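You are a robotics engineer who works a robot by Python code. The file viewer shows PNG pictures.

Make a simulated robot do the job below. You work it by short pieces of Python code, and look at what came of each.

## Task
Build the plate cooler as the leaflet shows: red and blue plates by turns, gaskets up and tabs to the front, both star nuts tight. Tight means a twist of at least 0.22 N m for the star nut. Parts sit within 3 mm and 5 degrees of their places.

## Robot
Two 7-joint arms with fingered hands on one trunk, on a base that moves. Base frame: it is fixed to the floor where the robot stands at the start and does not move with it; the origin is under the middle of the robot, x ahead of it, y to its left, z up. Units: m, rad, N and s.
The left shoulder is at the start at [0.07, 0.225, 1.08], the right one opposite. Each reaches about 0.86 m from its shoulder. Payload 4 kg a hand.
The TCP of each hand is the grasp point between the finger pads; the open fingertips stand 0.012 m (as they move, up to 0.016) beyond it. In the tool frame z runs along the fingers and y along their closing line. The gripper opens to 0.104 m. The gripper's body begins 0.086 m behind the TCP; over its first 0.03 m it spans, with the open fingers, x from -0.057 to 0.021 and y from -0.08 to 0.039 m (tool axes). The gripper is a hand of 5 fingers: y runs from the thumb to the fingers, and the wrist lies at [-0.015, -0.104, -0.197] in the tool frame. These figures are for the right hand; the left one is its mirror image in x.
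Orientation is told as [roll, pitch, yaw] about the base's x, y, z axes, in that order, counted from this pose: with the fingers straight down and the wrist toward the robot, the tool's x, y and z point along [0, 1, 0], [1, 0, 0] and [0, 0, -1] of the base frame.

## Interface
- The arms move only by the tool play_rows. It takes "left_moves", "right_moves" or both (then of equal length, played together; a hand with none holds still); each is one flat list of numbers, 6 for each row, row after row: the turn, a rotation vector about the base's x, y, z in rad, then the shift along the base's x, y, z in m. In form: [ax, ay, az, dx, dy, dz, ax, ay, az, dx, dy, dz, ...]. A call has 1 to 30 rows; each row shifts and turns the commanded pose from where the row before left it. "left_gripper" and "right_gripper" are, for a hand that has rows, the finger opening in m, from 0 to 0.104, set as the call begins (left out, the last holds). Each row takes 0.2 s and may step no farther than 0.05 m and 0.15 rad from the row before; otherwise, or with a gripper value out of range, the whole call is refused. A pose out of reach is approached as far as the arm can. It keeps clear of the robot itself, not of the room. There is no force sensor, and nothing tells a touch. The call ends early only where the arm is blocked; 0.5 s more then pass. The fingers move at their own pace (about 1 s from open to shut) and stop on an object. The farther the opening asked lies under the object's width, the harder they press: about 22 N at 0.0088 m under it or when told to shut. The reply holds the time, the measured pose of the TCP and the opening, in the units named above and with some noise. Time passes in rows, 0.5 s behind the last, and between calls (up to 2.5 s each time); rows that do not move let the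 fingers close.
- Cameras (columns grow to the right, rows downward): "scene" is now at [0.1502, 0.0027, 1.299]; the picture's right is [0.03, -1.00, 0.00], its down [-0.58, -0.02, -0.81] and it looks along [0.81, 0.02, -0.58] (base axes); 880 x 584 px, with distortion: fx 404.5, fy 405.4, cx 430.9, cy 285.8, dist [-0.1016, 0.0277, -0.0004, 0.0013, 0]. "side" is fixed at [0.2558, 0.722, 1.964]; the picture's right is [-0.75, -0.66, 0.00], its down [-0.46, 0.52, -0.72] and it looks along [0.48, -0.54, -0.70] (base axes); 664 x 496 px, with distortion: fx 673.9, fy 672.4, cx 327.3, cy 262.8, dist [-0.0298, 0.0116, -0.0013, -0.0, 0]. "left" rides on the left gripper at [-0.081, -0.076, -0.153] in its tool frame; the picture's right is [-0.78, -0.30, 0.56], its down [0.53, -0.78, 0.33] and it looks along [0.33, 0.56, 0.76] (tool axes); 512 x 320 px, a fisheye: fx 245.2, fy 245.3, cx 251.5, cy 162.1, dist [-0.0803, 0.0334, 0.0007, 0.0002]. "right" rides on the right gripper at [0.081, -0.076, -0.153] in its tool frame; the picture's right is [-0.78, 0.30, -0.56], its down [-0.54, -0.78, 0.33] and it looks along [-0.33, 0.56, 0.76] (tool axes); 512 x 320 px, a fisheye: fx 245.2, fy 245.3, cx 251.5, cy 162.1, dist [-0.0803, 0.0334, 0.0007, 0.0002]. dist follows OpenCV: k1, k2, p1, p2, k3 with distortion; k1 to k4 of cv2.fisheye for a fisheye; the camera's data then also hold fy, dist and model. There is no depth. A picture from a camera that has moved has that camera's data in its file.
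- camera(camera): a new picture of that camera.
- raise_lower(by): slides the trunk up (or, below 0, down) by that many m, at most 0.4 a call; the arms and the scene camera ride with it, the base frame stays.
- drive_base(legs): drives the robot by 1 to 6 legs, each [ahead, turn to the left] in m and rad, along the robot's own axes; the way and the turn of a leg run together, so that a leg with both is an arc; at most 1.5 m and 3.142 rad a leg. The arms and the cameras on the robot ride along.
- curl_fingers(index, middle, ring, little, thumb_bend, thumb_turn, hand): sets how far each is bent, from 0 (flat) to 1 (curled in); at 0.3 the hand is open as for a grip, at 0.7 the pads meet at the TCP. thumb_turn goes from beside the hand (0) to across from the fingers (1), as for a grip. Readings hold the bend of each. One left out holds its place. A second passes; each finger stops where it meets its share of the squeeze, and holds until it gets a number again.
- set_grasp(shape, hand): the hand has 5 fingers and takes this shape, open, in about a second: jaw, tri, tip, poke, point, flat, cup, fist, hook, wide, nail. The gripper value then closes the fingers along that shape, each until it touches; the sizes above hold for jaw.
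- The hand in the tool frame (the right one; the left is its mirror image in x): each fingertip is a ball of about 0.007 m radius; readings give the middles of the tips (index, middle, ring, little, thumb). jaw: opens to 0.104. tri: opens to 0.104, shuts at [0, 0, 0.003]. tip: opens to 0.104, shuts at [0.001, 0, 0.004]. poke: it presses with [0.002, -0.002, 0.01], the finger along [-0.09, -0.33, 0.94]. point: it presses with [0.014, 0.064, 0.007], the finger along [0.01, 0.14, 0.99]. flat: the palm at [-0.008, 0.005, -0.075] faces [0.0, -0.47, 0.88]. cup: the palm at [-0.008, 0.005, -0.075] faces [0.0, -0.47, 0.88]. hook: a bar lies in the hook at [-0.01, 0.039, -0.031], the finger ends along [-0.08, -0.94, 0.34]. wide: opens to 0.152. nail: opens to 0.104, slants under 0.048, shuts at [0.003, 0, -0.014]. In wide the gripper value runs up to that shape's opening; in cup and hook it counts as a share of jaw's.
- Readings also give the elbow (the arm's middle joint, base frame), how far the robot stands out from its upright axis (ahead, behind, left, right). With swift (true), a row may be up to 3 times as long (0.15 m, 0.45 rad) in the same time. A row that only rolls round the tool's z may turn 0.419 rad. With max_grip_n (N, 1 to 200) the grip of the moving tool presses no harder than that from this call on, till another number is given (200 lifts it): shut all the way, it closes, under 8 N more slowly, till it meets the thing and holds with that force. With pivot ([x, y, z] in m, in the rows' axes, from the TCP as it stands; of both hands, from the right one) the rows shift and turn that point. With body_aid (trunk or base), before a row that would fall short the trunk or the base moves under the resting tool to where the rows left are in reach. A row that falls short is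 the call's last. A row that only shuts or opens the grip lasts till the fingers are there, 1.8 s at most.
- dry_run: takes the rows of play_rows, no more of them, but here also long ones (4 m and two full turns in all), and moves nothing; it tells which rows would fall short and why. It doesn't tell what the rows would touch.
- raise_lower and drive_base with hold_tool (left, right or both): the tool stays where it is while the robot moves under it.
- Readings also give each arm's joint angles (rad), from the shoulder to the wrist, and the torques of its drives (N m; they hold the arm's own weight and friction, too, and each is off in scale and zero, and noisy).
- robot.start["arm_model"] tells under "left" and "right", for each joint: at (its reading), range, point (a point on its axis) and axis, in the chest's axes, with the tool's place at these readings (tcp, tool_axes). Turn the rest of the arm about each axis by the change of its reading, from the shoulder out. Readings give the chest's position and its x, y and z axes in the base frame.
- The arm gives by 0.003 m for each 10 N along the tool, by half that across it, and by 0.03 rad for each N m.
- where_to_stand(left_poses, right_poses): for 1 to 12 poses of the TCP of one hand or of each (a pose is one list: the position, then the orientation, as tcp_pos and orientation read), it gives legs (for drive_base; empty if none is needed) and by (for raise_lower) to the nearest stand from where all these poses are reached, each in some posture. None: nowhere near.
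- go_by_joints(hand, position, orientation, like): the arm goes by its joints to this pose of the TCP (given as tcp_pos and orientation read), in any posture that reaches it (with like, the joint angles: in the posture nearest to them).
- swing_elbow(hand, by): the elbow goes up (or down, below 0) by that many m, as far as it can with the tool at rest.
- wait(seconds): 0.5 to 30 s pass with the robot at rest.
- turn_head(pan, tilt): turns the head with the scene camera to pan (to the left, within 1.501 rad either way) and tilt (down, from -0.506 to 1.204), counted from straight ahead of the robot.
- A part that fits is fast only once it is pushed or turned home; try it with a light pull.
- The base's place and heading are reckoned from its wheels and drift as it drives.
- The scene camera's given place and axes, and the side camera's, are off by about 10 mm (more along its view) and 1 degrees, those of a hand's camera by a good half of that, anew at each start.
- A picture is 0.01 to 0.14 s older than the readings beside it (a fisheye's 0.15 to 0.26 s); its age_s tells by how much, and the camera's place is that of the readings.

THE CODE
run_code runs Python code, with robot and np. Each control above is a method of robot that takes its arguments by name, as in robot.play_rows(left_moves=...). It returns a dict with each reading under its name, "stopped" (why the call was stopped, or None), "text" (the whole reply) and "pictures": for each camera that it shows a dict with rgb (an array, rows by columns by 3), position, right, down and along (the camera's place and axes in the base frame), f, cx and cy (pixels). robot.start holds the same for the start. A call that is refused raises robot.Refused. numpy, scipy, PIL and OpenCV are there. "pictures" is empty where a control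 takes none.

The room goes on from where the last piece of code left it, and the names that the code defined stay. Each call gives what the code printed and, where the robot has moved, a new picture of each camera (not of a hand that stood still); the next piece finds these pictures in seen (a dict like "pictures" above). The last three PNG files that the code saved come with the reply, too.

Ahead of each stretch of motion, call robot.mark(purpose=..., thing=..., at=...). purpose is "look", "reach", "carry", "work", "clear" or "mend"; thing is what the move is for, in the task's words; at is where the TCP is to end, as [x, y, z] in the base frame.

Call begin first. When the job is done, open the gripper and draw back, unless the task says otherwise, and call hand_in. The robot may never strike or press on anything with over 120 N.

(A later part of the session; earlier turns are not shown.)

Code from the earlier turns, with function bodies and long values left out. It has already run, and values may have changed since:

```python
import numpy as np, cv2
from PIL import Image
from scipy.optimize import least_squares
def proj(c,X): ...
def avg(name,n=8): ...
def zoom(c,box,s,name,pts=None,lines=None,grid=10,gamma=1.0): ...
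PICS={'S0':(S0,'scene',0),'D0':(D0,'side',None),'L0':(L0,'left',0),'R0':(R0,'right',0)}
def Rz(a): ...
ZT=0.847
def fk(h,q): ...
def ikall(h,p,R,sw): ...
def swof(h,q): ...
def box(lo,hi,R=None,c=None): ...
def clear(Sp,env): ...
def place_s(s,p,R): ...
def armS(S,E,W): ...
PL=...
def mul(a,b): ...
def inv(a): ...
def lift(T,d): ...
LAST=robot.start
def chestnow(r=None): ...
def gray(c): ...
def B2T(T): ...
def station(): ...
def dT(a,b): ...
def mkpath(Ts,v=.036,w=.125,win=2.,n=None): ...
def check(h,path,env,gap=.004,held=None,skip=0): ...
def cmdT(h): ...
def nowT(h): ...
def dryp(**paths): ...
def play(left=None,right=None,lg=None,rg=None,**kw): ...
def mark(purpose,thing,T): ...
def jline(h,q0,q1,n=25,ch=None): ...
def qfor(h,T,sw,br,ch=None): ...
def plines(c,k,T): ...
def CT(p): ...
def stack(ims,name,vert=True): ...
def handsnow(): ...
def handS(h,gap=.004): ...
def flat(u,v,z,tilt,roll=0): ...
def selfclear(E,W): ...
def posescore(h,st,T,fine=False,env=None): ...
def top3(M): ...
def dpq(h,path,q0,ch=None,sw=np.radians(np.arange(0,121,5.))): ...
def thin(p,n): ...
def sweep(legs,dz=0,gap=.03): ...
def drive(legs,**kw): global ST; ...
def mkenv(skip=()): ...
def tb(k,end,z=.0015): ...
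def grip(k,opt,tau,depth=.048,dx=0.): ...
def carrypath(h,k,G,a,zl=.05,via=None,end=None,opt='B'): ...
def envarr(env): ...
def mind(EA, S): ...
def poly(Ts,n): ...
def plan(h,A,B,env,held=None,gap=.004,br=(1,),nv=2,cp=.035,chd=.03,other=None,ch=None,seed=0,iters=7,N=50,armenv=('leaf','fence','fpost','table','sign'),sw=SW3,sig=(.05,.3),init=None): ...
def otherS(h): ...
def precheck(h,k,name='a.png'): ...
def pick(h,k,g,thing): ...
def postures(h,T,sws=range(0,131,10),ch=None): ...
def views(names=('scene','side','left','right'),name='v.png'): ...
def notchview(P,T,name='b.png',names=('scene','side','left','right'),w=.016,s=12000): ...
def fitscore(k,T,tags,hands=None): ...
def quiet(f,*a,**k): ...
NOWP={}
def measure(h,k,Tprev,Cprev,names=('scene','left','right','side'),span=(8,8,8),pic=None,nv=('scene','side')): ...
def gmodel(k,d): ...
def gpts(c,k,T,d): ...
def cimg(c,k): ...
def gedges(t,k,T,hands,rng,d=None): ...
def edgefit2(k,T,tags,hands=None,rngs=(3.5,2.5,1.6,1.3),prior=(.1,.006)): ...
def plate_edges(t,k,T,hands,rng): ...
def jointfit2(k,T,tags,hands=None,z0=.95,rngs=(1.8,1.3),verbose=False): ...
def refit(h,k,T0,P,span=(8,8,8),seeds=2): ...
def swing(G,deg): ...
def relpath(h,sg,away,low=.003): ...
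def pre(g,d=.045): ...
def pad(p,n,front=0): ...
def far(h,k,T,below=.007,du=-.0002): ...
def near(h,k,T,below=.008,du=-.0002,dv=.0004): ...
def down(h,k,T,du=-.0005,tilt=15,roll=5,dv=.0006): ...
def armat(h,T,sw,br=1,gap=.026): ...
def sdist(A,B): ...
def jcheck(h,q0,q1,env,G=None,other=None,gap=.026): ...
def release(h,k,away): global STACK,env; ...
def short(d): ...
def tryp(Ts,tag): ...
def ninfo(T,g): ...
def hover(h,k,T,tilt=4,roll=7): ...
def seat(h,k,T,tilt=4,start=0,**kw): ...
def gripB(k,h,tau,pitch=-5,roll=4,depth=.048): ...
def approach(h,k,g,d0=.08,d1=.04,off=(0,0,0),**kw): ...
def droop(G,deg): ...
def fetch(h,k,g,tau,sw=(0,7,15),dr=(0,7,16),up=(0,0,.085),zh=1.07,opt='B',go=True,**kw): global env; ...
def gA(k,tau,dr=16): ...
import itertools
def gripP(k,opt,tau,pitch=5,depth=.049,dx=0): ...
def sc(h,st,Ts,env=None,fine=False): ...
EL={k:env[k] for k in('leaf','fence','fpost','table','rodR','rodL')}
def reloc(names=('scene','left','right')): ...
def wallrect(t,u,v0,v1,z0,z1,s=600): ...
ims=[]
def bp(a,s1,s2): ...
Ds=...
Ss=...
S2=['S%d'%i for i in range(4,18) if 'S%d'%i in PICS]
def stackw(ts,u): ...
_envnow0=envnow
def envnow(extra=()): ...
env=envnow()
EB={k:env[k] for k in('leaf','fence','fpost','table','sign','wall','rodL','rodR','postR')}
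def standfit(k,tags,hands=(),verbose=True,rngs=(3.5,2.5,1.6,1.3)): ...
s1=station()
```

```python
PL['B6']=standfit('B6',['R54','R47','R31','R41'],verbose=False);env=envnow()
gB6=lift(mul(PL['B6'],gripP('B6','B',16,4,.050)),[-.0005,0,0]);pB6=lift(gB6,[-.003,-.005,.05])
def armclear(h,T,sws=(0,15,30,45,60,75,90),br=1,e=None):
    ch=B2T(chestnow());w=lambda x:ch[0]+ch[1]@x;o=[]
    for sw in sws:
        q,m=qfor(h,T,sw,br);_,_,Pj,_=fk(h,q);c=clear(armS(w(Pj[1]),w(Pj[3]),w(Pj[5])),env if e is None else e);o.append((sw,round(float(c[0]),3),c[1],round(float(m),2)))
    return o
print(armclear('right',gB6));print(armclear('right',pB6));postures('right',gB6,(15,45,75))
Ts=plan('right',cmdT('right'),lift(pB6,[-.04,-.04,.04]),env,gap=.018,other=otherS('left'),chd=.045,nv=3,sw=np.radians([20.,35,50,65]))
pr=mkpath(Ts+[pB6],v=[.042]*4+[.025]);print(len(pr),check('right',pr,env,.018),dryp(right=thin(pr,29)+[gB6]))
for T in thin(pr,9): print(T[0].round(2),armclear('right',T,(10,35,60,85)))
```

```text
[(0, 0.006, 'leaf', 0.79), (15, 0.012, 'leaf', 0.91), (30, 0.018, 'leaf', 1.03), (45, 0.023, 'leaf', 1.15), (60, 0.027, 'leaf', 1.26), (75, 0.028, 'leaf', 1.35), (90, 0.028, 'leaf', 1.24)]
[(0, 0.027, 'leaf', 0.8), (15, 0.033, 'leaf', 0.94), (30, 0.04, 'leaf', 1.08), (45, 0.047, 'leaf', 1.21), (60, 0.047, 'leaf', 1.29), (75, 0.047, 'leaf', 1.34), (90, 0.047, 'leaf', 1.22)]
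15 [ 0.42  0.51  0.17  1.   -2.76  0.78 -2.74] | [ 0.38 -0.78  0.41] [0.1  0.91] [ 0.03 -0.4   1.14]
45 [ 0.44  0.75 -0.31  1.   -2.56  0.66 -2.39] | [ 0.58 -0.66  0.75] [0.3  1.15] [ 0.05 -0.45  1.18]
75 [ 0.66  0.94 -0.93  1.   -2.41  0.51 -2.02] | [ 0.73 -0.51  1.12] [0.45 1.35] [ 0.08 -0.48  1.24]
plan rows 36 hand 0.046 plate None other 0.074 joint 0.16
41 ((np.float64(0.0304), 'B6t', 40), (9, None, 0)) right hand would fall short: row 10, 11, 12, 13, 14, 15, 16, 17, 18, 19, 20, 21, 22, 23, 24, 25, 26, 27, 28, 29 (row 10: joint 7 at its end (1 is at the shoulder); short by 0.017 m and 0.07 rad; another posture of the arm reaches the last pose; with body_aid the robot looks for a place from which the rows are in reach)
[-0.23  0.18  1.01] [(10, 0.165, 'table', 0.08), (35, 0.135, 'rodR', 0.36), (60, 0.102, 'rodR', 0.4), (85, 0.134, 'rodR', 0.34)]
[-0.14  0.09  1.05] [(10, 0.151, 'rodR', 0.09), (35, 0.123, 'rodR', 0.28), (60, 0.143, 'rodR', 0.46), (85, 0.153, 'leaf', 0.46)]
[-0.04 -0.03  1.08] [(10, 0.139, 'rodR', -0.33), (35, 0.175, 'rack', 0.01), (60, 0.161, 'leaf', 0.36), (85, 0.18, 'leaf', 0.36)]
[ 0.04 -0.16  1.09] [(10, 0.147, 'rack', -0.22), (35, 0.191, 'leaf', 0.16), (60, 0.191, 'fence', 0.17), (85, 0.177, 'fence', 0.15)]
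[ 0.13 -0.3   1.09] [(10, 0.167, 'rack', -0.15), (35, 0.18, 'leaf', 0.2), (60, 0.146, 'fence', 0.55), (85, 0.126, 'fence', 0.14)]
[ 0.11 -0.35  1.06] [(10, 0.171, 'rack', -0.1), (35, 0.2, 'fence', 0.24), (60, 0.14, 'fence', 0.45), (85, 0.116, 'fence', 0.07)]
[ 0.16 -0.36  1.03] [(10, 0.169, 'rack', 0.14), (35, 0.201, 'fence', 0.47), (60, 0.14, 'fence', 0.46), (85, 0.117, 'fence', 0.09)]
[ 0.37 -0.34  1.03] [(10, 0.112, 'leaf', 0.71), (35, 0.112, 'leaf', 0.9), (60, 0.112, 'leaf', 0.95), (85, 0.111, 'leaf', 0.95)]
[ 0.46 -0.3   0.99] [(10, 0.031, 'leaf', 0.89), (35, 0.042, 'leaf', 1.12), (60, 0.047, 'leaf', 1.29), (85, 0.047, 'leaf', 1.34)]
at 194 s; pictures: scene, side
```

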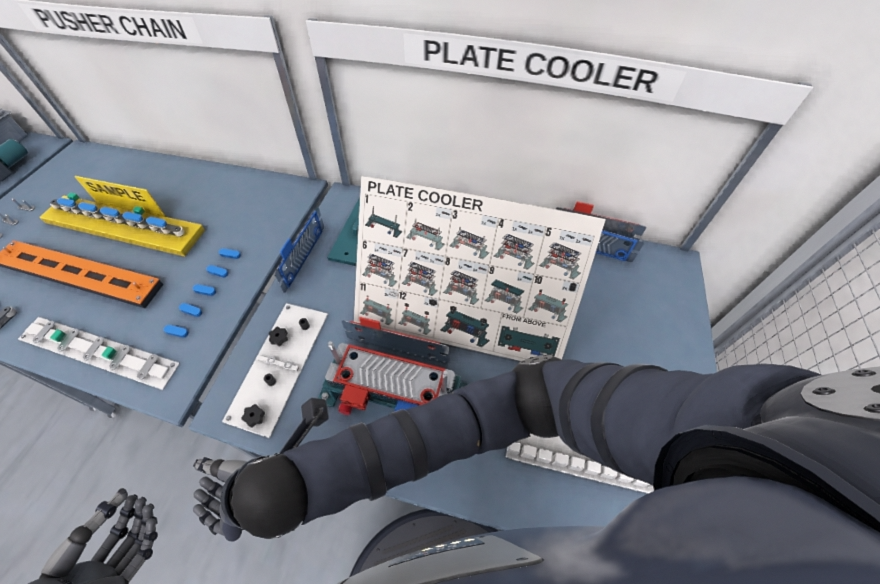

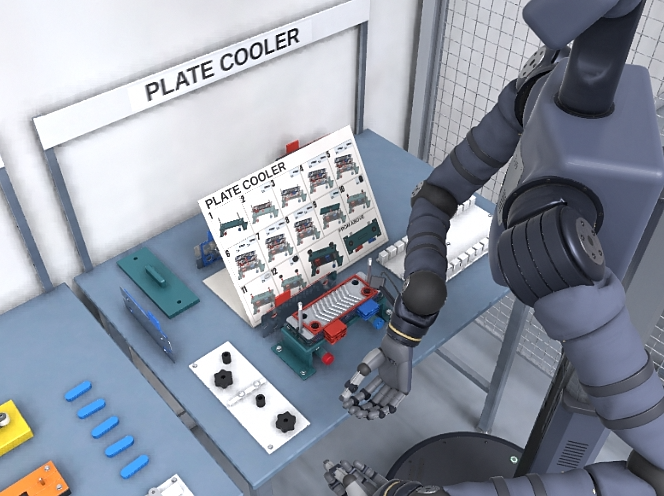

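```python
q0=np.array(LAST['right_joint angles']);mid=lift(pB6,[-.05,-.05,.05])
for sw in(35,55):
    q1,_=qfor('right',mid,sw,1);print(q1.round(2),jcheck('right',q0,q1,env,None,otherS('left'),.018))
pj,_=jline('right',q0,q1,5);print([x[0].round(2) for x in pj],dT(cmdT('right'),mid))
def planj(h,A,B,q0,q1,env,nv=3,pos=None,**kw):
    pj,_=jline(h,q0,q1,nv+2);init=[(x[0] if pos is None else np.array(p,float),x[1]) for x,p in zip(pj[1:-1],pos or pj[1:-1])]
    return plan(h,A,B,env,nv=nv,init=init,**kw)
Ts=planj('right',cmdT('right'),mid,q0,q1,env,pos=[(-.1,0,1.05),(.03,-.22,1.05),(.2,-.38,1.04)],gap=.018,other=otherS('left'),chd=.045,sw=np.radians([35.,50,65,80]),sig=(.04,.15))
pr=mkpath(Ts+[pB6],v=[.042]*4+[.025],w=.135);print(len(pr),check('right',pr,env,.018),dryp(right=thin(pr,29)+[gB6]))
r=dpq('right',thin(pr,10),q0);print(r[0][1::2].round(2),r[1])
for T in thin(pr,9): print(T[0].round(2),armclear('right',T,(10,35,60,85)))
```

```text
[ 0.11  0.79  0.19  1.51  0.58 -1.03  0.65] {'hand': (np.float64(-0.0371), 'leaf', 20), 'plate': (9, None, 0), 'arm': (np.float64(0.009), 'leaf'), 'other': 0.074, 'dev': np.float64(0.145), 'z': (np.float64(0.915), np.float64(1.035)), 'rot': 4.59, 'dq': np.float64(2.91)}
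[ 0.08  1.02 -0.05  1.51  0.69 -0.88  0.9 ] {'hand': (np.float64(-0.0388), 'leaf', 18), 'plate': (9, None, 0), 'arm': (np.float64(0.003), 'leaf'), 'other': 0.074, 'dev': np.float64(0.155), 'z': (np.float64(0.878), np.float64(1.035)), 'rot': 4.63, 'dq': np.float64(3.15)}
[array([-0.23,  0.18,  1.01]), array([-0.03,  0.1 ,  0.93]), array([ 0.14, -0.05,  0.88]), array([ 0.27, -0.2 ,  0.91]), array([ 0.41, -0.35,  1.04])] (np.float64(0.8231283202062292), 1.9593537975264603)
plan rows 39 hand 0.046 plate None other 0.074 joint 0.24
43 ((np.float64(0.0304), 'B6t', 42), (9, None, 0)) every row is in reach
[[ 0.62  0.01 -1.41  1.85  0.46 -1.46 -1.88]
 [ 0.65  0.03 -1.19  1.81  0.71 -1.65 -1.59]
 [ 0.47  0.3  -0.79  2.15  0.86 -1.89 -1.16]
 [ 0.31  0.67 -0.27  2.26  1.22 -1.94 -0.78]
 [-0.1   0.65  0.33  2.22  1.16 -1.84 -0.83]
 [-0.29  0.49  0.78  1.99  1.05 -1.6  -0.85]
 [-0.03  0.46  0.69  1.76  0.76 -1.37 -0.34]
 [ 0.25  0.41  0.58  1.54  0.38 -1.24  0.14]
 [ 0.45  0.4   0.41  1.17  0.26 -0.99  0.26]] 2.1924312728462834
[-0.23  0.18  1.01] [(10, 0.165, 'table', 0.08), (35, 0.135, 'rodR', 0.36), (60, 0.102, 'rodR', 0.4), (85, 0.134, 'rodR', 0.34)]
[-0.17  0.15  1.02] [(10, 0.17, 'table', 0.18), (35, 0.119, 'rodR', 0.34), (60, 0.109, 'rodR', 0.42), (85, 0.16, 'rodR', 0.4)]
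[-0.1   0.1   1.03] [(10, 0.138, 'rodR', 0.05), (35, 0.105, 'rodR', 0.2), (60, 0.134, 'rodR', 0.44), (85, 0.168, 'leaf', 0.57)]
[ 0.   -0.08  1.08] [(10, 0.142, 'rack', -0.26), (35, 0.175, 'rack', 0.02), (60, 0.17, 'leaf', 0.28), (85, 0.194, 'leaf', 0.28)]
[ 0.09 -0.22  1.1 ] [(10, 0.152, 'rack', -0.27), (35, 0.201, 'leaf', 0.08), (60, 0.208, 'leaf', 0.26), (85, 0.194, 'fence', 0.26)]
[ 0.16 -0.35  1.05] [(10, 0.163, 'rack', 0.12), (35, 0.195, 'leaf', 0.42), (60, 0.138, 'fence', 0.42), (85, 0.118, 'fence', 0.29)]
[ 0.28 -0.39  1.03] [(10, 0.167, 'rack', 0.57), (35, 0.181, 'leaf', 0.71), (60, 0.147, 'fence', 0.57), (85, 0.126, 'fence', 0.15)]
[ 0.39 -0.35  1.03] [(10, 0.106, 'leaf', 0.82), (35, 0.106, 'leaf', 0.97), (60, 0.105, 'leaf', 0.97), (85, 0.105, 'leaf', 0.97)]
[ 0.46 -0.3   0.99] [(10, 0.031, 'leaf', 0.89), (35, 0.042, 'leaf', 1.12), (60, 0.047, 'leaf', 1.29), (85, 0.047, 'leaf', 1.34)]
at 194 s; pictures: scene, side
```

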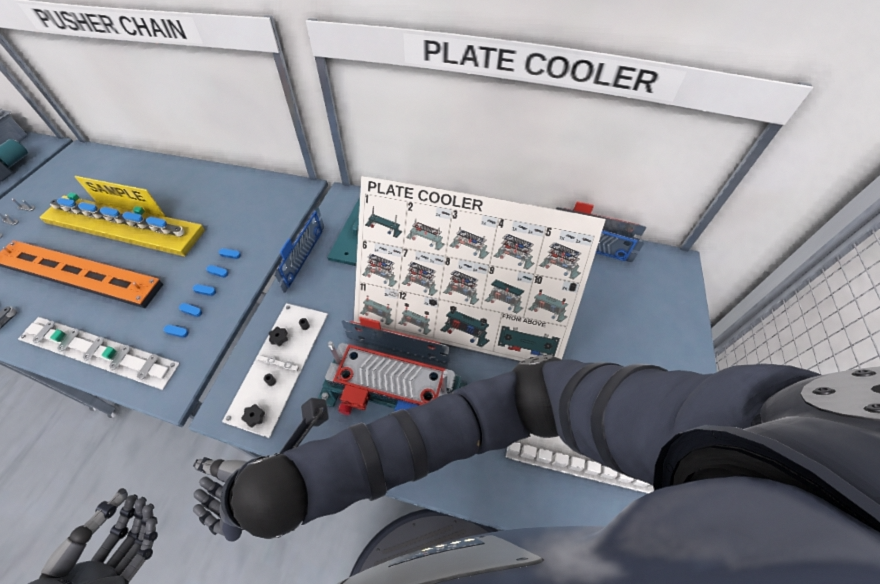

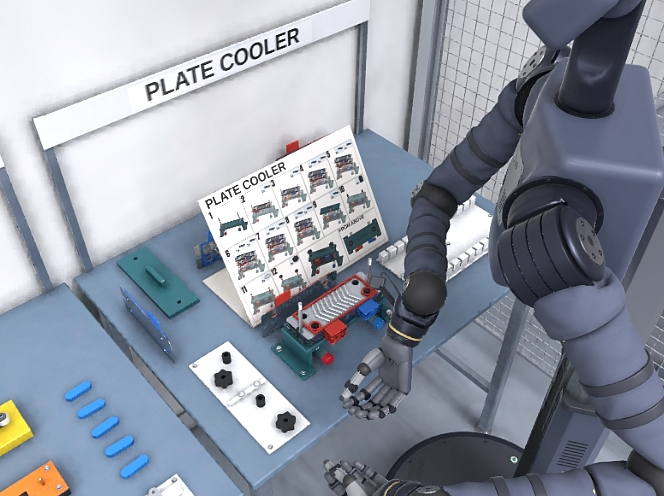

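```python
p1=mkpath(Ts[:4],v=.046,w=.146,win=1.5);p2=mkpath(Ts[3:]+[pB6],v=[.042,.025],w=.135,win=1.5);print(len(p1),len(p2),check('right',p1,env,.018)[0],check('right',p2,env,.018)[0])
d=dryp(right=thin(p1,22)+thin(p2,8)+[gB6]);print(d);assert d.startswith('every')
mark('reach','blue plate',gB6);play(right=p1,rg=.018)
sw=np.degrees(swof('right',LAST['right_joint angles']));print('swivel',sw,armclear('right',pB6,(round(sw)-15,round(sw))))
if sw>20: play(right=p2);print('swivel',np.degrees(swof('right',LAST['right_joint angles'])));P=precheck('right','B6')
```

```text
28 15 (np.float64(0.0432), 'leaf', 24) (np.float64(0.0304), 'B6t', 14)
every row is in reach
right at [ 0.2008 -0.4152  1.0284] err mm [-0.5  1.2 -0.3] rot [0.004 0.003 0.001] gap 0.0178 q [-0.71, 0.826, 0.709, 1.932, 1.319, -1.072, -0.632] elb [-0.14 -0.62  1.22] t 200.5
swivel 53.53494796829505 [(39, 0.044, 'leaf', 1.16), (54, 0.047, 'leaf', 1.26)]
right at [ 0.4559 -0.2934  0.9842] err mm [-0.5  1.8 -0.8] rot [-0.002  0.002  0.001] gap 0.0178 q [0.386, 0.63, 0.059, 1.168, 0.454, -0.901, 0.553] elb [ 0.03 -0.43  1.15] t 203.7
swivel 25.358726320651424
R62 0 [0. 0. 0. 0. 0. 0.]
S62 51 [-0.0004  0.0007  0.0003  0.0001  0.0001 -0.0002]
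at 204 s; pictures: scene, right, side, a.png
```

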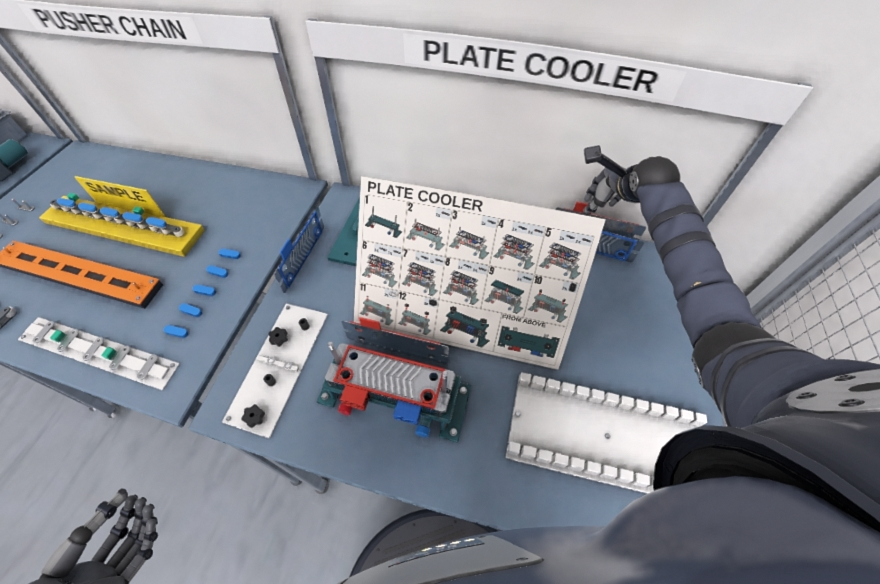

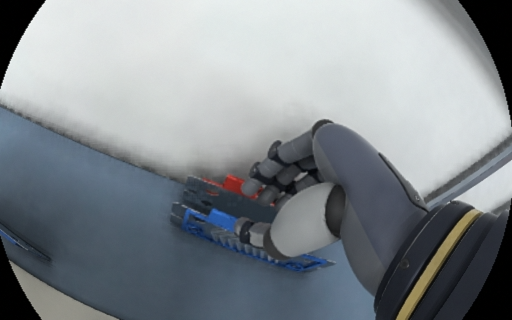

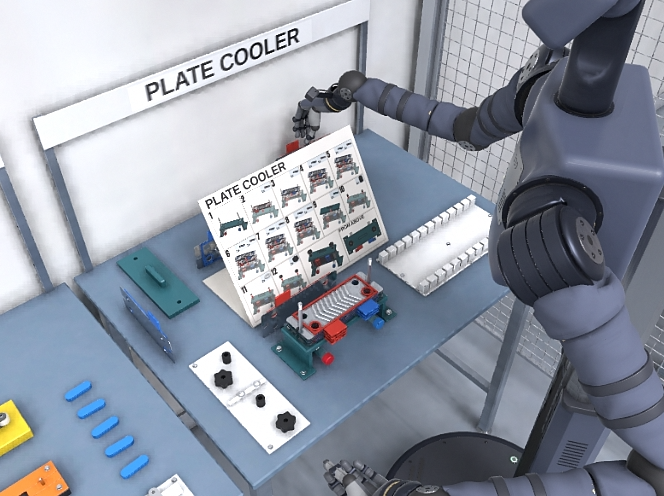

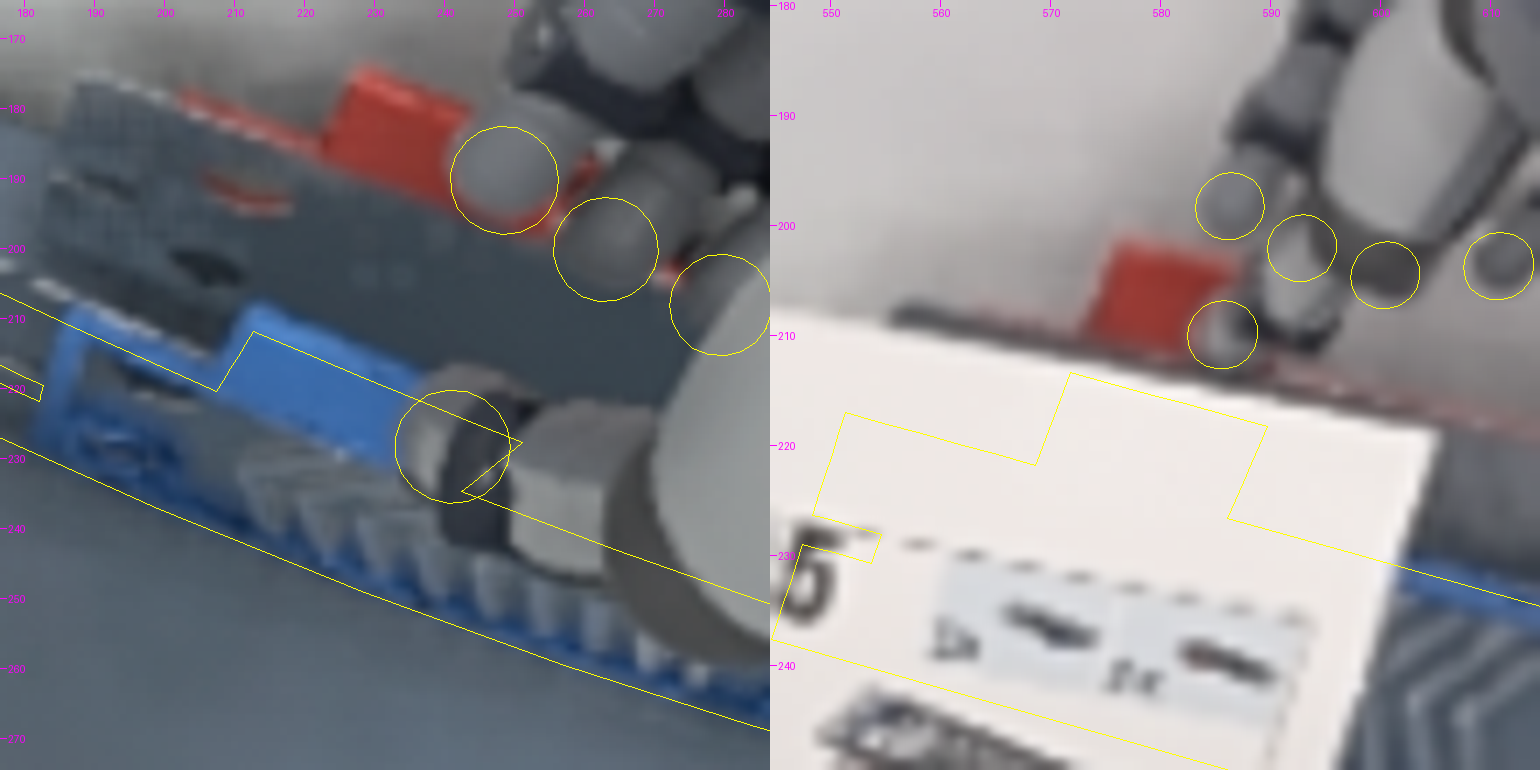

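```python
hs=handsnow()
Tb=standfit('B6',[P['right']],hs);Tr=standfit('R5',[P['right']],hs)
print(PL['B6'][0]+PL['B6'][1]@tb('B6',0),PL['R5'][0]+PL['R5'][1]@tb('R5',0))
c=CT(P['right'])
zoom(c,(160,160,345,285),7,'a.png',lines=[plines(c,'B6',(Tb[0],Tb[1])),plines(c,'R5',Tr)]+[proj(c,np.array([[u,v,ZT] for v in np.linspace(-.45,-.1,12)])) for u in(.52,)],gamma=.8)
```

```text
B6 [ 0.4595 -0.3326  0.882 ] 174.0 tab [ 0.4627 -0.2877  0.9435] [('R62', 175, np.float64(0.11))]
R5 [ 0.5089 -0.3392  0.882 ] 4.0 tab [ 0.5073 -0.2943  0.9435] [('R62', 81, np.float64(0.19))]
[ 0.4592 -0.2893  0.9435] [ 0.503  -0.296   0.9435]
at 204 s; pictures: a.png
```

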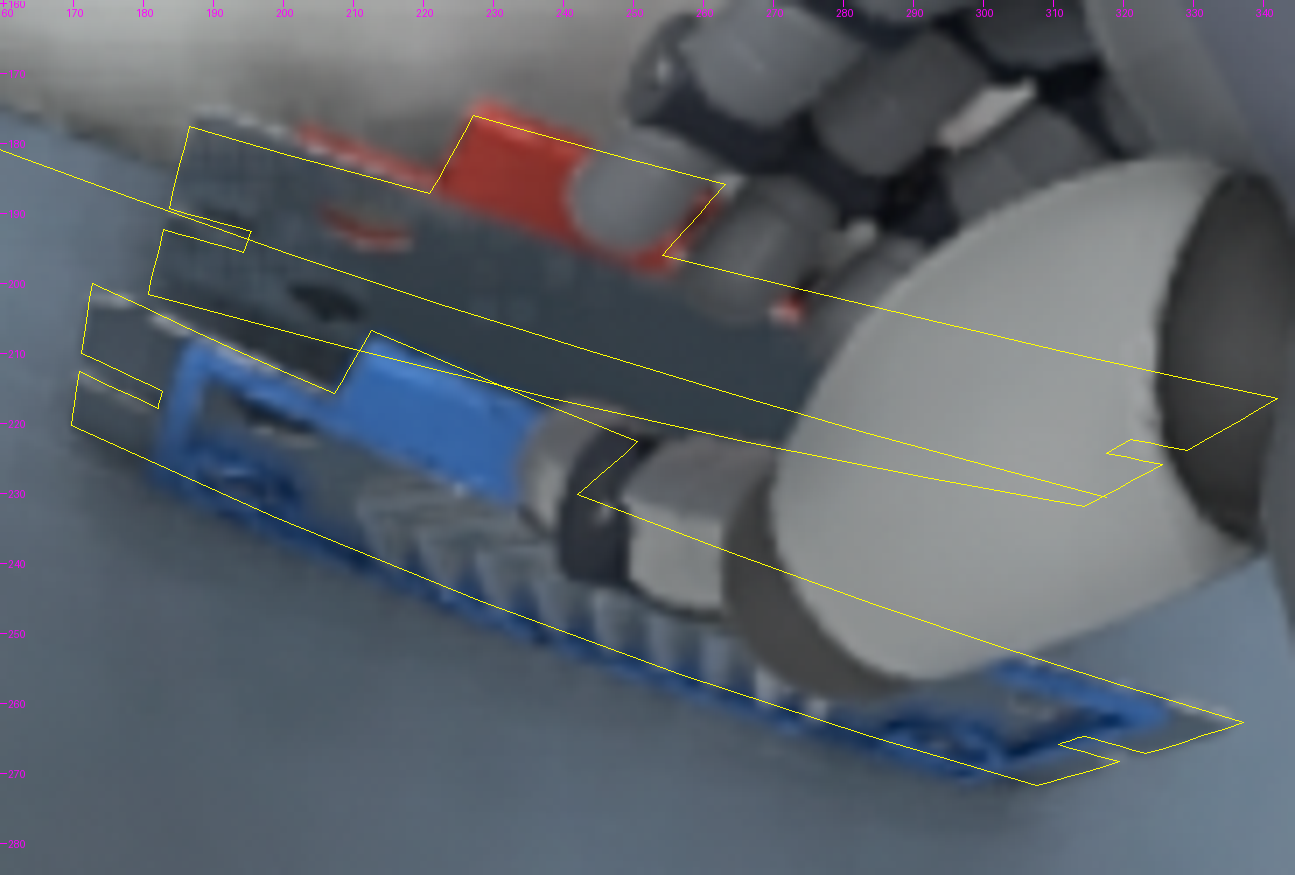

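```python
gB6b=lift(gB6,[.002,0,0]);env=envnow(['B6']);G0=gripP('B6','B',16,5,.05);G1=gripP('B6','B',2,5,.05)
up=lift(gB6b,[-.004,0,.06]);out=lift(gB6b,[-.035,-.045,.085])
p1=mkpath([gB6b,up,out],v=[.017,.03]);print(len(p1),[check('right',p1,env,.004,G,skip=4) for G in(G0,G1)],dryp(right=[cmdT('right')]+p1))
s1=station();D=.25;dirv=np.array([np.cos(s1[2]),np.sin(s1[2]),0]);back=[lift(out,-dirv*d) for d in np.linspace(0,D,12)]
print([check('right',back,env,.004,G) for G in(G0,G1)],sweep([[-D,0]]))
for D in(.2,.25,.3):
    s2=(s1[0]-D*dirv[0],s1[1]-D*dirv[1],s1[2],s1[3]);o=[]
    for t in(2,16):
        Ge=gripB('B6','right',t);o.append([posescore('right',s2,x,True,EL)[1].round(2).tolist() for x in(mul(flat(0,0,1.06,4,-7),Ge),mul(flat(0,0,.958,15,-5),Ge))])
    print(D,np.round(s2,3));[print('   ',y) for x in o for y in x]
```

```text
9 [((np.float64(0.0472), 'R5t', 5), (np.float64(0.0383), 'R5', 5)), ((np.float64(0.0472), 'R5t', 5), (np.float64(0.0183), 'table', 5))] every row is in reach
[((np.float64(0.0591), 'leaf', 3), (np.float64(0.0753), 'R5t', 1)), ((np.float64(0.0591), 'leaf', 3), (np.float64(0.0492), 'table', 1))] ((np.float64(0.021227001294039458), 'leaf'), array([-0.565, -0.33 ,  0.593,  1.394]))
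0.2 [-0.523 -0.302  0.593  1.394]
    [0.12, 0.21, 0.2, 0.13, 0.08, 0.04, 0.03, 0.04, 0.07, 0.11]
    [0.15, 0.23, 0.29, 0.31, 0.28, 0.27, 0.27, 0.3, 0.33, 0.39]
    [0.02, 0.1, 0.09, 0.02, -0.02, -0.05, -0.05, -0.04, -0.01, 0.04]
    [0.04, 0.1, 0.16, 0.21, 0.2, 0.19, 0.2, 0.22, 0.26, 0.26]
0.25 [-0.565 -0.33   0.593  1.394]
    [0.08, 0.16, 0.24, 0.25, 0.2, 0.17, 0.16, 0.17, 0.19, 0.24]
    [0.1, 0.17, 0.24, 0.29, 0.34, 0.37, 0.39, 0.39, 0.39, 0.36]
    [-0.02, 0.05, 0.11, 0.16, 0.12, 0.1, 0.1, 0.11, 0.13, 0.17]
    [-0.02, 0.04, 0.08, 0.12, 0.15, 0.17, 0.19, 0.19, 0.19, 0.17]
0.3 [-0.606 -0.358  0.593  1.394]
    [0.05, 0.12, 0.18, 0.24, 0.29, 0.32, 0.31, 0.32, 0.34, 0.34]
    [0.05, 0.11, 0.17, 0.21, 0.25, 0.28, 0.29, 0.3, 0.3, 0.28]
    [-0.07, -0.02, 0.03, 0.07, 0.1, 0.12, 0.14, 0.15, 0.15, 0.14]
    [-1.0, -1.0, -1.0, -1.0, -1.0, -1.0, -1.0, -1.0, -1.0, -1.0]
at 204 s; pictures: scene, side
```

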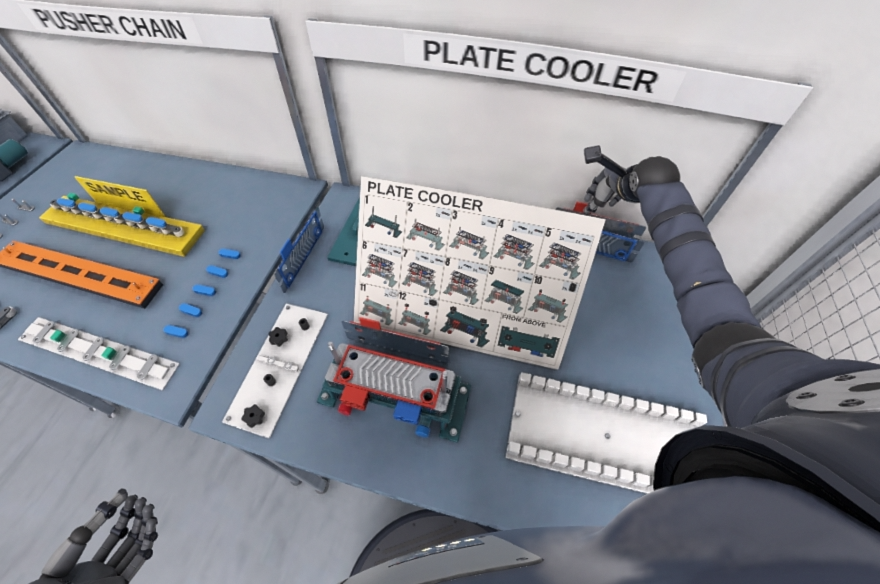

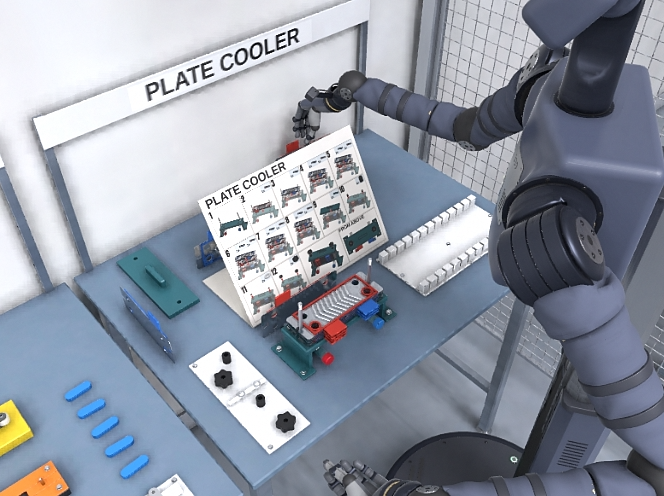

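```python
d=dryp(right=[cmdT('right'),gB6b]);assert d.startswith('every')
pick('right','B6',gB6b,'blue plate')
mark('carry','blue plate',mul(flat(0,0,1.06,4,-5),G0));play(right=p1);NOWP['right']=nowT('right')[0]-cmdT('right')[0]
TB,P=measure('right','B6',mul(cmdT('right'),inv(gripP('B6','B',10,5,.05))),cmdT('right'),span=(24,16,10),pic='a.png',nv=None)
def gdesc(G):
    z=G[1][:,2];return 'pinch',(G[0]*1e3).round(1),'tau %.1f pitch %.1f roll %.1f'%(np.degrees(np.arctan2(-z[0],-z[1])),np.degrees(np.arcsin(z[2])),np.degrees(np.arcsin(G[1][2,0])))
Gn=mul(inv(TB),nowT('right'));print(gdesc(Gn))
```

```text
right at [ 0.4618 -0.2897  0.9351] err mm [0.4 0.5 0.1] rot [-0.002  0.002  0.001] gap 0.0178 q [0.424, 0.579, 0.031, 0.988, 0.445, -0.75, 0.503] elb [ 0.04 -0.42  1.15] t 205.0
right at [ 0.462  -0.2898  0.9351] err mm [0.7 0.4 0.1] rot [-0.004  0.003  0.001] gap 0.0001 q [0.424, 0.579, 0.031, 0.988, 0.445, -0.752, 0.503] elb [ 0.04 -0.42  1.15] t 206.6
[[0.0079, 0.0067, 0.0039], [-0.0119, 0.0071, 0.0054], [-0.0271, 0.0003, 0.0001], [-0.0431, 0.0022, -0.0123], [-0.0004, -0.0054, 0.0038]]
right at [ 0.4281 -0.3355  1.0207] err mm [ 1.7 -0.3  0.7] rot [-0.001 -0.002  0.001] gap 0.0001 q [0.218, 0.714, 0.178, 1.388, 0.536, -1.007, 0.567] elb [ 0.01 -0.48  1.16] t 208.6
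scores [(0.52, 0.9646), (0.51, 0.9646), (0.35, 0.9607)]
joint [('S63', '104:0.05', '309:0.10', '36:0.11'), ('L63', '58:0.11', '64:0.15', '39:0.13'), ('R63', '0:0.00', '276:0.17', '0:0.00'), ('D63', '0:0.00', '285:0.11', '28:0.11')]
plate (array([ 0.4112, -0.3733,  0.9651]), array([-109.3,   14.3,  120.1])) moved in hand [-11.    0.3   2.6] [ -0.9   5.5 -13. ]
  rod 1 in plate: along 45.7 across -5105.2, plate above tip -5106.7
  rod -1 in plate: along 183.8 across -4516.6, plate above tip -4532.4
('pinch', array([-45. ,  52.7,   2.3]), 'tau 12.6 pitch -6.3 roll 14.0')
at 209 s; pictures: scene, right, side, a.png
```

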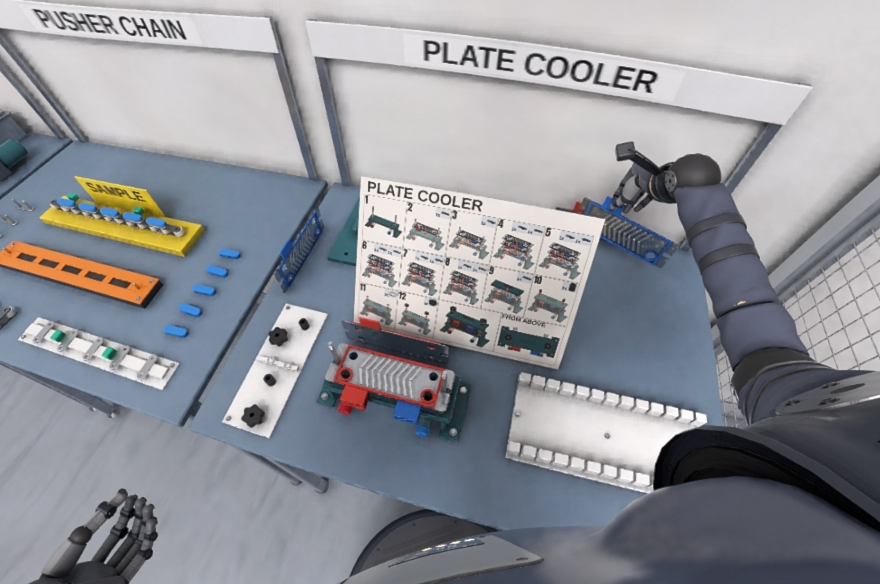

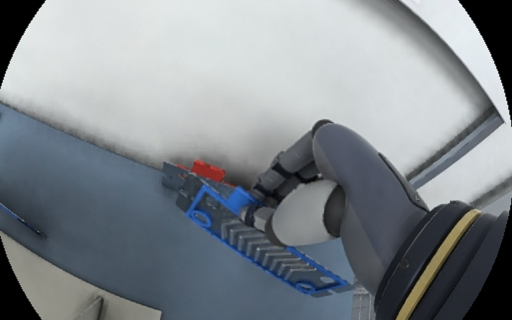

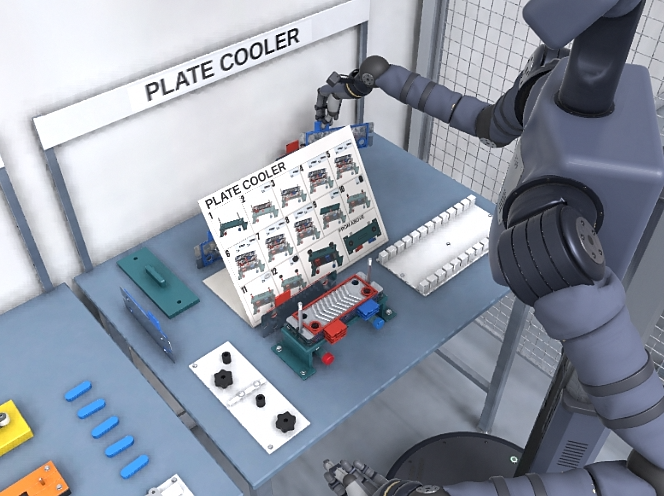

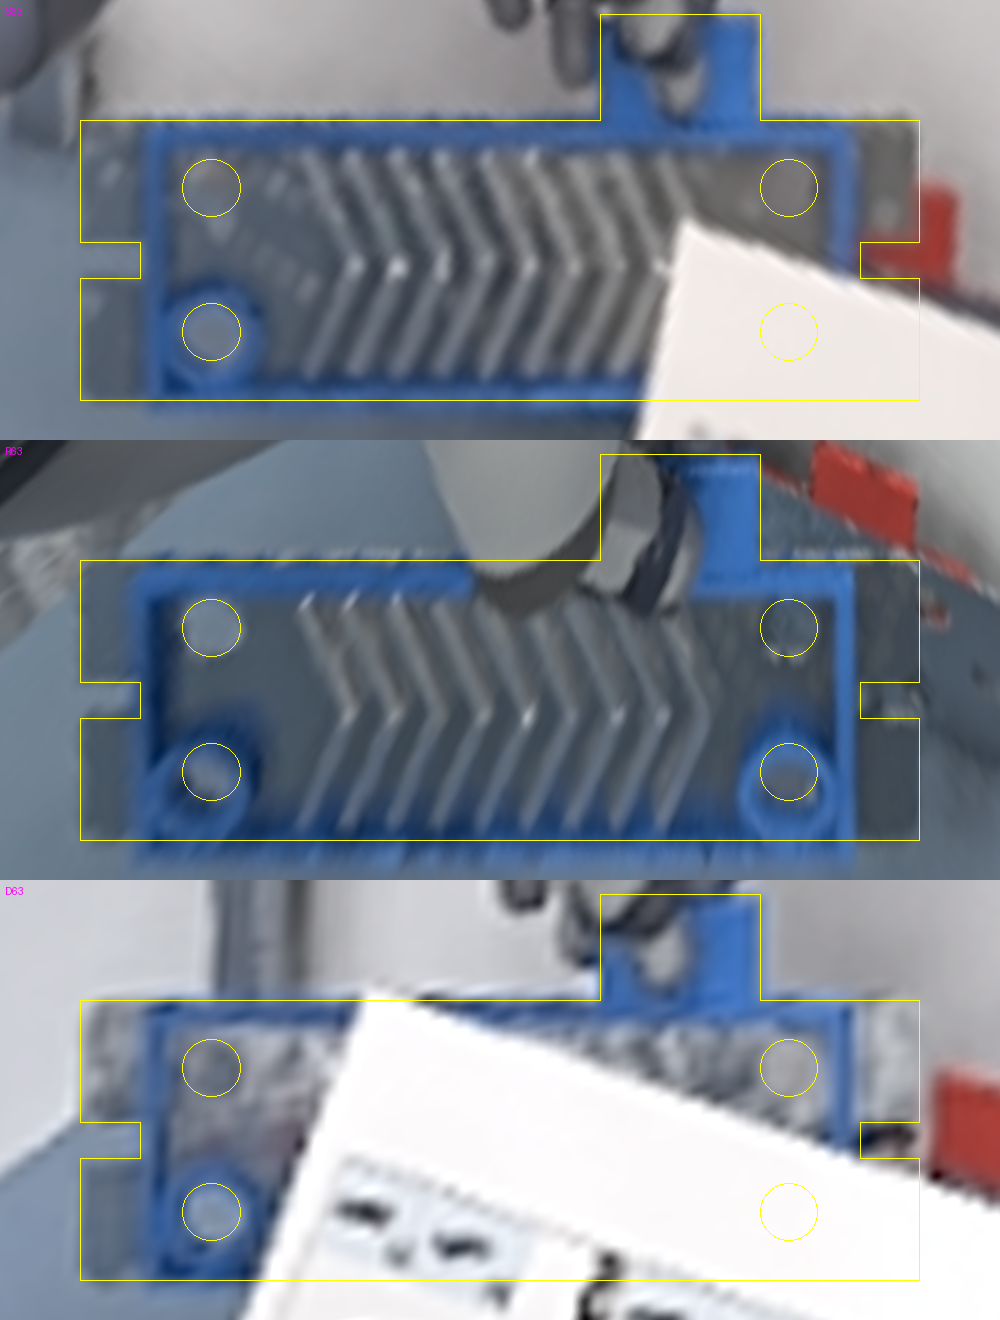

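```python
def arc(s,L,t):
    s=list(s)
    for i in range(20): s[2]+=t/40;s[0]+=L/20*np.cos(s[2]);s[1]+=L/20*np.sin(s[2]);s[2]+=t/40
    return tuple(s)
Gs_=[droop(Gn,d) for d in(5,14)];print([gdesc(G) for G in Gs_]);res=[]
for L in(-.2,-.25,-.3,-.35):
    for t in(-.5,-.25,0,.2,.4,.6):
        for z in(1.394,1.44):
            s2=arc(s1,L,t)[:3]+(z,);M=np.min([posescore('right',s2,mul(x,G),True,EL)[1] for G in Gs_ for x in(flat(0,0,1.04,4,-7),flat(0,0,.958,15,-5))],0)
            res.append((np.sort(M)[-5].round(2),L,t,z,np.round(s2,2).tolist()))
for r in sorted(res,key=lambda r:-r[0])[:14]: print(r)
```

```text
[('pinch', array([-45. ,  52.7,   2.1]), 'tau 12.2 pitch -3.5 roll 10.0'), ('pinch', array([-45. ,  52.7,   1.9]), 'tau 12.1 pitch 1.7 roll 2.7')]
(np.float64(0.18), -0.35, 0.6, 1.44, [-0.57, -0.46, 1.19, 1.44])
(np.float64(0.15), -0.3, 0.4, 1.44, [-0.57, -0.4, 0.99, 1.44])
(np.float64(0.13), -0.3, 0.2, 1.394, [-0.59, -0.38, 0.79, 1.39])
(np.float64(0.11), -0.25, 0.2, 1.44, [-0.55, -0.35, 0.79, 1.44])
(np.float64(0.1), -0.35, 0.4, 1.394, [-0.6, -0.44, 0.99, 1.39])
(np.float64(0.09), -0.25, 0, 1.394, [-0.56, -0.33, 0.59, 1.39])
(np.float64(0.08), -0.2, 0, 1.44, [-0.52, -0.3, 0.59, 1.44])
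(np.float64(0.07), -0.35, 0.6, 1.394, [-0.57, -0.46, 1.19, 1.39])
(np.float64(0.05), -0.3, 0.6, 1.44, [-0.54, -0.42, 1.19, 1.44])
(np.float64(0.04), -0.25, 0, 1.44, [-0.56, -0.33, 0.59, 1.44])
(np.float64(0.03), -0.3, 0.4, 1.394, [-0.57, -0.4, 0.99, 1.39])
(np.float64(0.02), -0.25, 0.2, 1.394, [-0.55, -0.35, 0.79, 1.39])
(np.float64(0.02), -0.25, 0.4, 1.44, [-0.53, -0.37, 0.99, 1.44])
(np.float64(0.01), -0.2, 0, 1.394, [-0.52, -0.3, 0.59, 1.39])
at 209 s; pictures: none, as the robot has not moved
```

```python
def chof(s): return (np.array([s[0],s[1],s[3]]),Rz(s[2]))
Gm=droop(Gn,9)
for L,t,z in((-.26,0,1.394),(-.3,.2,1.394),(-.3,.4,1.43)):
    s2=arc(s1,L,t)[:3]+(z,);print(L,t,np.round(s2,2))
    for x in(flat(0,0,1.06,4,-5),flat(0,0,1.02,4,-7),flat(0,0,.958,15,-5)):
        T=mul(x,Gm);Q,M,E,W=ikall('right',*mul(inv(chof(s2)),T),np.radians([40,60,80]));print('   ',Q[1].round(2).tolist(),selfclear(E,W).round(2))
```

```text
-0.26 0 [-0.57 -0.34  0.59  1.39]
    [[0.76, -0.25, -0.95, 1.0, -0.39, -1.88, -1.7], [0.91, -0.17, -1.23, 1.0, -0.02, -1.92, -1.52], [1.07, -0.14, -1.51, 1.0, 0.34, -1.89, -1.34]] [0.14 0.17 0.19]
    [[0.75, -0.29, -0.96, 0.84, -0.39, -1.79, -1.65], [0.88, -0.22, -1.25, 0.84, -0.04, -1.82, -1.5], [1.02, -0.2, -1.54, 0.84, 0.31, -1.8, -1.35]] [0.13 0.16 0.18]
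    [[0.79, -0.3, -0.93, 0.68, -0.19, -1.66, -1.63], [0.9, -0.25, -1.24, 0.68, 0.15, -1.66, -1.51], [1.01, -0.23, -1.54, 0.68, 0.48, -1.62, -1.4]] [0.14 0.16 0.18]
-0.3 0.2 [-0.59 -0.38  0.79  1.39]
    [[0.81, -0.12, -0.86, 0.98, -0.34, -1.9, -1.66], [0.95, -0.03, -1.16, 0.98, 0.03, -1.92, -1.48], [1.1, 0.01, -1.47, 0.98, 0.39, -1.89, -1.31]] [0.16 0.18 0.21]
    [[0.81, -0.16, -0.87, 0.81, -0.34, -1.8, -1.61], [0.92, -0.09, -1.18, 0.81, 0.01, -1.82, -1.47], [1.05, -0.06, -1.49, 0.81, 0.37, -1.8, -1.32]] [0.15 0.18 0.2 ]
    [[0.84, -0.17, -0.85, 0.65, -0.14, -1.66, -1.6], [0.94, -0.12, -1.17, 0.65, 0.2, -1.66, -1.48], [1.04, -0.09, -1.49, 0.65, 0.53, -1.62, -1.37]] [0.16 0.18 0.19]
-0.3 0.4 [-0.57 -0.4   0.99  1.43]
    [[0.72, 0.05, -0.81, 1.08, -0.29, -1.95, -1.56], [0.87, 0.15, -1.13, 1.08, 0.08, -1.97, -1.36], [1.03, 0.2, -1.46, 1.08, 0.44, -1.92, -1.17]] [0.15 0.19 0.22]
    [[0.72, 0.0, -0.83, 0.91, -0.3, -1.85, -1.51], [0.84, 0.09, -1.15, 0.91, 0.06, -1.87, -1.35], [0.99, 0.12, -1.48, 0.91, 0.42, -1.83, -1.19]] [0.14 0.18 0.2 ]
    [[0.75, 0.0, -0.8, 0.78, -0.1, -1.7, -1.5], [0.85, 0.08, -1.13, 0.78, 0.24, -1.69, -1.36], [0.98, 0.11, -1.47, 0.78, 0.57, -1.64, -1.24]] [0.15 0.18 0.2 ]
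at 209 s; pictures: none, as the robot has not moved
```

```python
legs=[[-.28,.1]];s2=arc(s1,*legs[0]);ch2=chof(s2);ch1=chof(s1);mv=mul(ch2,inv(ch1));A2=mul(mv,cmdT('right'));print(np.round(s2,3),A2[0],sweep(legs))
bp_=[mul(mul(chof(arc(s1,-.28*f,.1*f)),inv(ch1)),cmdT('right')) for f in np.linspace(0,1,12)];print(check('right',bp_,env,.004,Gn))
hv=mul(flat(0,-.005,1.062,3,-4),Gm);q0=np.array(LAST['right_joint angles']);q1,m=qfor('right',hv,60,1,ch2);print(q1,m)
pj,_=jline('right',q0,q1,5,ch=ch2);print([x[0].round(2) for x in pj])
OL=otherS('left');OL2=np.c_[OL[:,:3]@mv[1].T+mv[0],OL[:,3]]
init=[(np.array(p),x[1]) for x,p in zip(pj[1:-1],[(.12,-.4,1.05),(.06,-.28,1.08),(0,-.15,1.09)])]
Ts=plan('right',A2,hv,env,held=Gn,nv=3,init=init,ch=ch2,other=OL2,cp=.055,sw=np.radians([35.,50,65,80]),sig=(.03,.15))
pc=mkpath(Ts,w=.135);print(len(pc),[check('right',pc,env,.004,G) for G in(Gn,Gs_[1])])
back=lambda T:mul(inv(mv),T)
print(dryp(right=[back(T) for T in thin(pc,28)+[mul(flat(0,0,z,t,-6),Gm) for z,t in((1.02,4),(.958,15))]]))
r=dpq('right',thin(pc,10),q0,ch2);print(r[0][1::2].round(2),r[1])
```

```text
[-0.581 -0.359  0.693  1.394] [ 0.213  -0.4242  1.02  ] ((np.float64(0.05728688907819264), 'leaf'), array([-0.581, -0.358,  0.693,  1.394]))
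((np.float64(0.056), 'leaf', 3), (np.float64(0.0632), 'leaf', 10))
[ 0.9144 -0.0811 -1.1944  1.0365 -0.0147 -1.928  -1.4868] 0.0791388839915339
[array([ 0.21, -0.42,  1.02]), array([ 0.11, -0.31,  0.93]), array([ 0.03, -0.22,  0.91]), array([-0.01, -0.13,  0.97]), array([-0.05, -0.05,  1.07])]
plan rows 28 hand 0.045 plate 0.056 other 0.383 joint 0.19
29 [((np.float64(0.0443), 'rodR', 24), (np.float64(0.0542), 'rodR', 25)), ((np.float64(0.0443), 'rodR', 24), (np.float64(0.0353), 'rodL', 28))]
every row is in reach
[[ 0.24  0.74  0.15  1.44  0.59 -1.16  0.35]
 [ 0.32  0.74  0.08  1.49  0.6  -1.41  0.06]
 [ 0.38  0.68 -0.01  1.59  0.51 -1.61 -0.19]
 [ 0.41  0.56 -0.15  1.74  0.29 -1.71 -0.41]
 [ 0.58  0.49 -0.52  1.7   0.18 -1.74 -0.64]
 [ 0.72  0.31 -0.65  1.47  0.05 -1.71 -0.97]
 [ 0.9   0.2  -0.89  1.21  0.09 -1.63 -1.2 ]
 [ 0.95  0.05 -1.13  1.12  0.09 -1.81 -1.33]
 [ 0.91 -0.08 -1.19  1.04 -0.01 -1.93 -1.49]] 0.7921407040805185
at 209 s; pictures: scene, side
```

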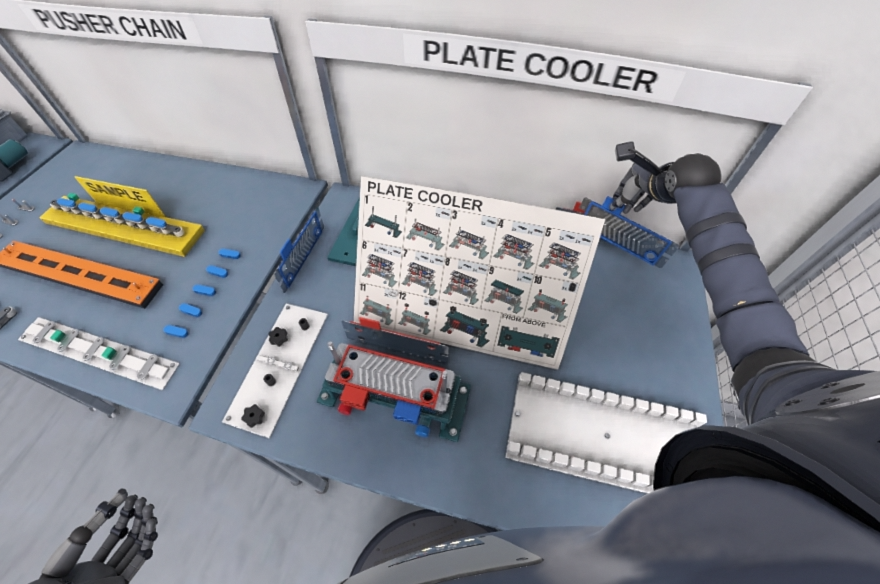

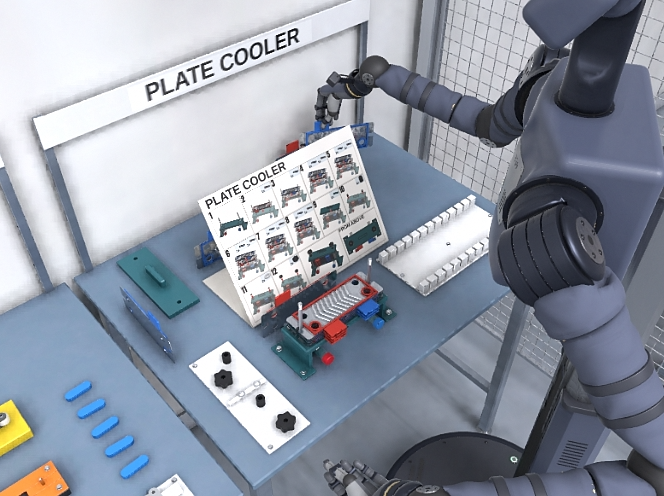

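```python
mark('carry','blue plate',hv);r=drive(legs);assert not r.get('stopped')
P=reloc(('scene',));print(nowT('right')[0])
Ts[0]=cmdT('right');pc=mkpath(Ts,w=.135);c=[check('right',pc,env,.004,G) for G in(Gn,Gs_[1])];d=dryp(right=thin(pc,28)+[mul(flat(0,0,z,t,-6),Gm) for z,t in((1.02,4),(.958,15))]);print(len(pc),c,d)
assert d.startswith('every') and min(min(x[0][0],x[1][0]) for x in c)>.025
mark('carry','blue plate',hv);play(right=pc);NOWP['right']=nowT('right')[0]-cmdT('right')[0]
TB,P=measure('right','B6',mul(hv,inv(Gm)),hv,span=(20,20,20),pic='a.png',nv=None);print(gdesc(mul(inv(TB),nowT('right'))))
```

```text
base shift 51 [ 0.0005 -0.0022  0.0011 -0.0008  0.0002 -0.0012]
S64 51 marks; shift [ 0.0005 -0.0022 -0.      0.      0.     -0.0012]
station [-0.5816 -0.3573  0.6871  1.3944] [0.0008 0.0022 0.0008] [array([ 0.0002, -0.0007, -0.    ,  0.    ,  0.    , -0.0001])]
[ 0.2117 -0.4279  1.0195]
29 [((np.float64(0.0443), 'rodR', 24), (np.float64(0.0542), 'rodR', 25)), ((np.float64(0.0443), 'rodR', 24), (np.float64(0.0353), 'rodL', 28))] every row is in reach
right at [-0.0537 -0.0528  1.0706] err mm [-1.2 -3.2  0.8] rot [ 0.003  0.002 -0.001] gap 0.0001 q [1.065, -0.045, -1.461, 1.04, 0.316, -1.906, -1.319] elb [-0.19 -0.28  1.23] t 216.7
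scores [(0.65, 1.0492), (0.65, 1.0492), (0.26, 1.0582)]
joint [('S65', '84:0.04', '276:0.10', '5:0.37'), ('L65', '64:0.09', '73:0.22', '33:0.14'), ('R65', '14:0.06', '88:0.03', '16:0.22'), ('D65', '0:0.00', '285:0.10', '20:0.15')]
plate (array([ 0.006 , -0.0211,  1.048 ]), array([-11.5,  13.3, -11.5])) moved in hand [  6.  -16.1 -14. ] [ -7.8   9.9 -11.5]
  rod 1 in plate: along 114.2 across 27.0, plate above tip 24.1
  rod -1 in plate: along 74.6 across -7.2, plate above tip 58.3
('pinch', array([-45.7,  54.7,   1.4]), 'tau 1.5 pitch 8.5 roll -1.8')
at 217 s; pictures: scene, right, left, side, a.png
```

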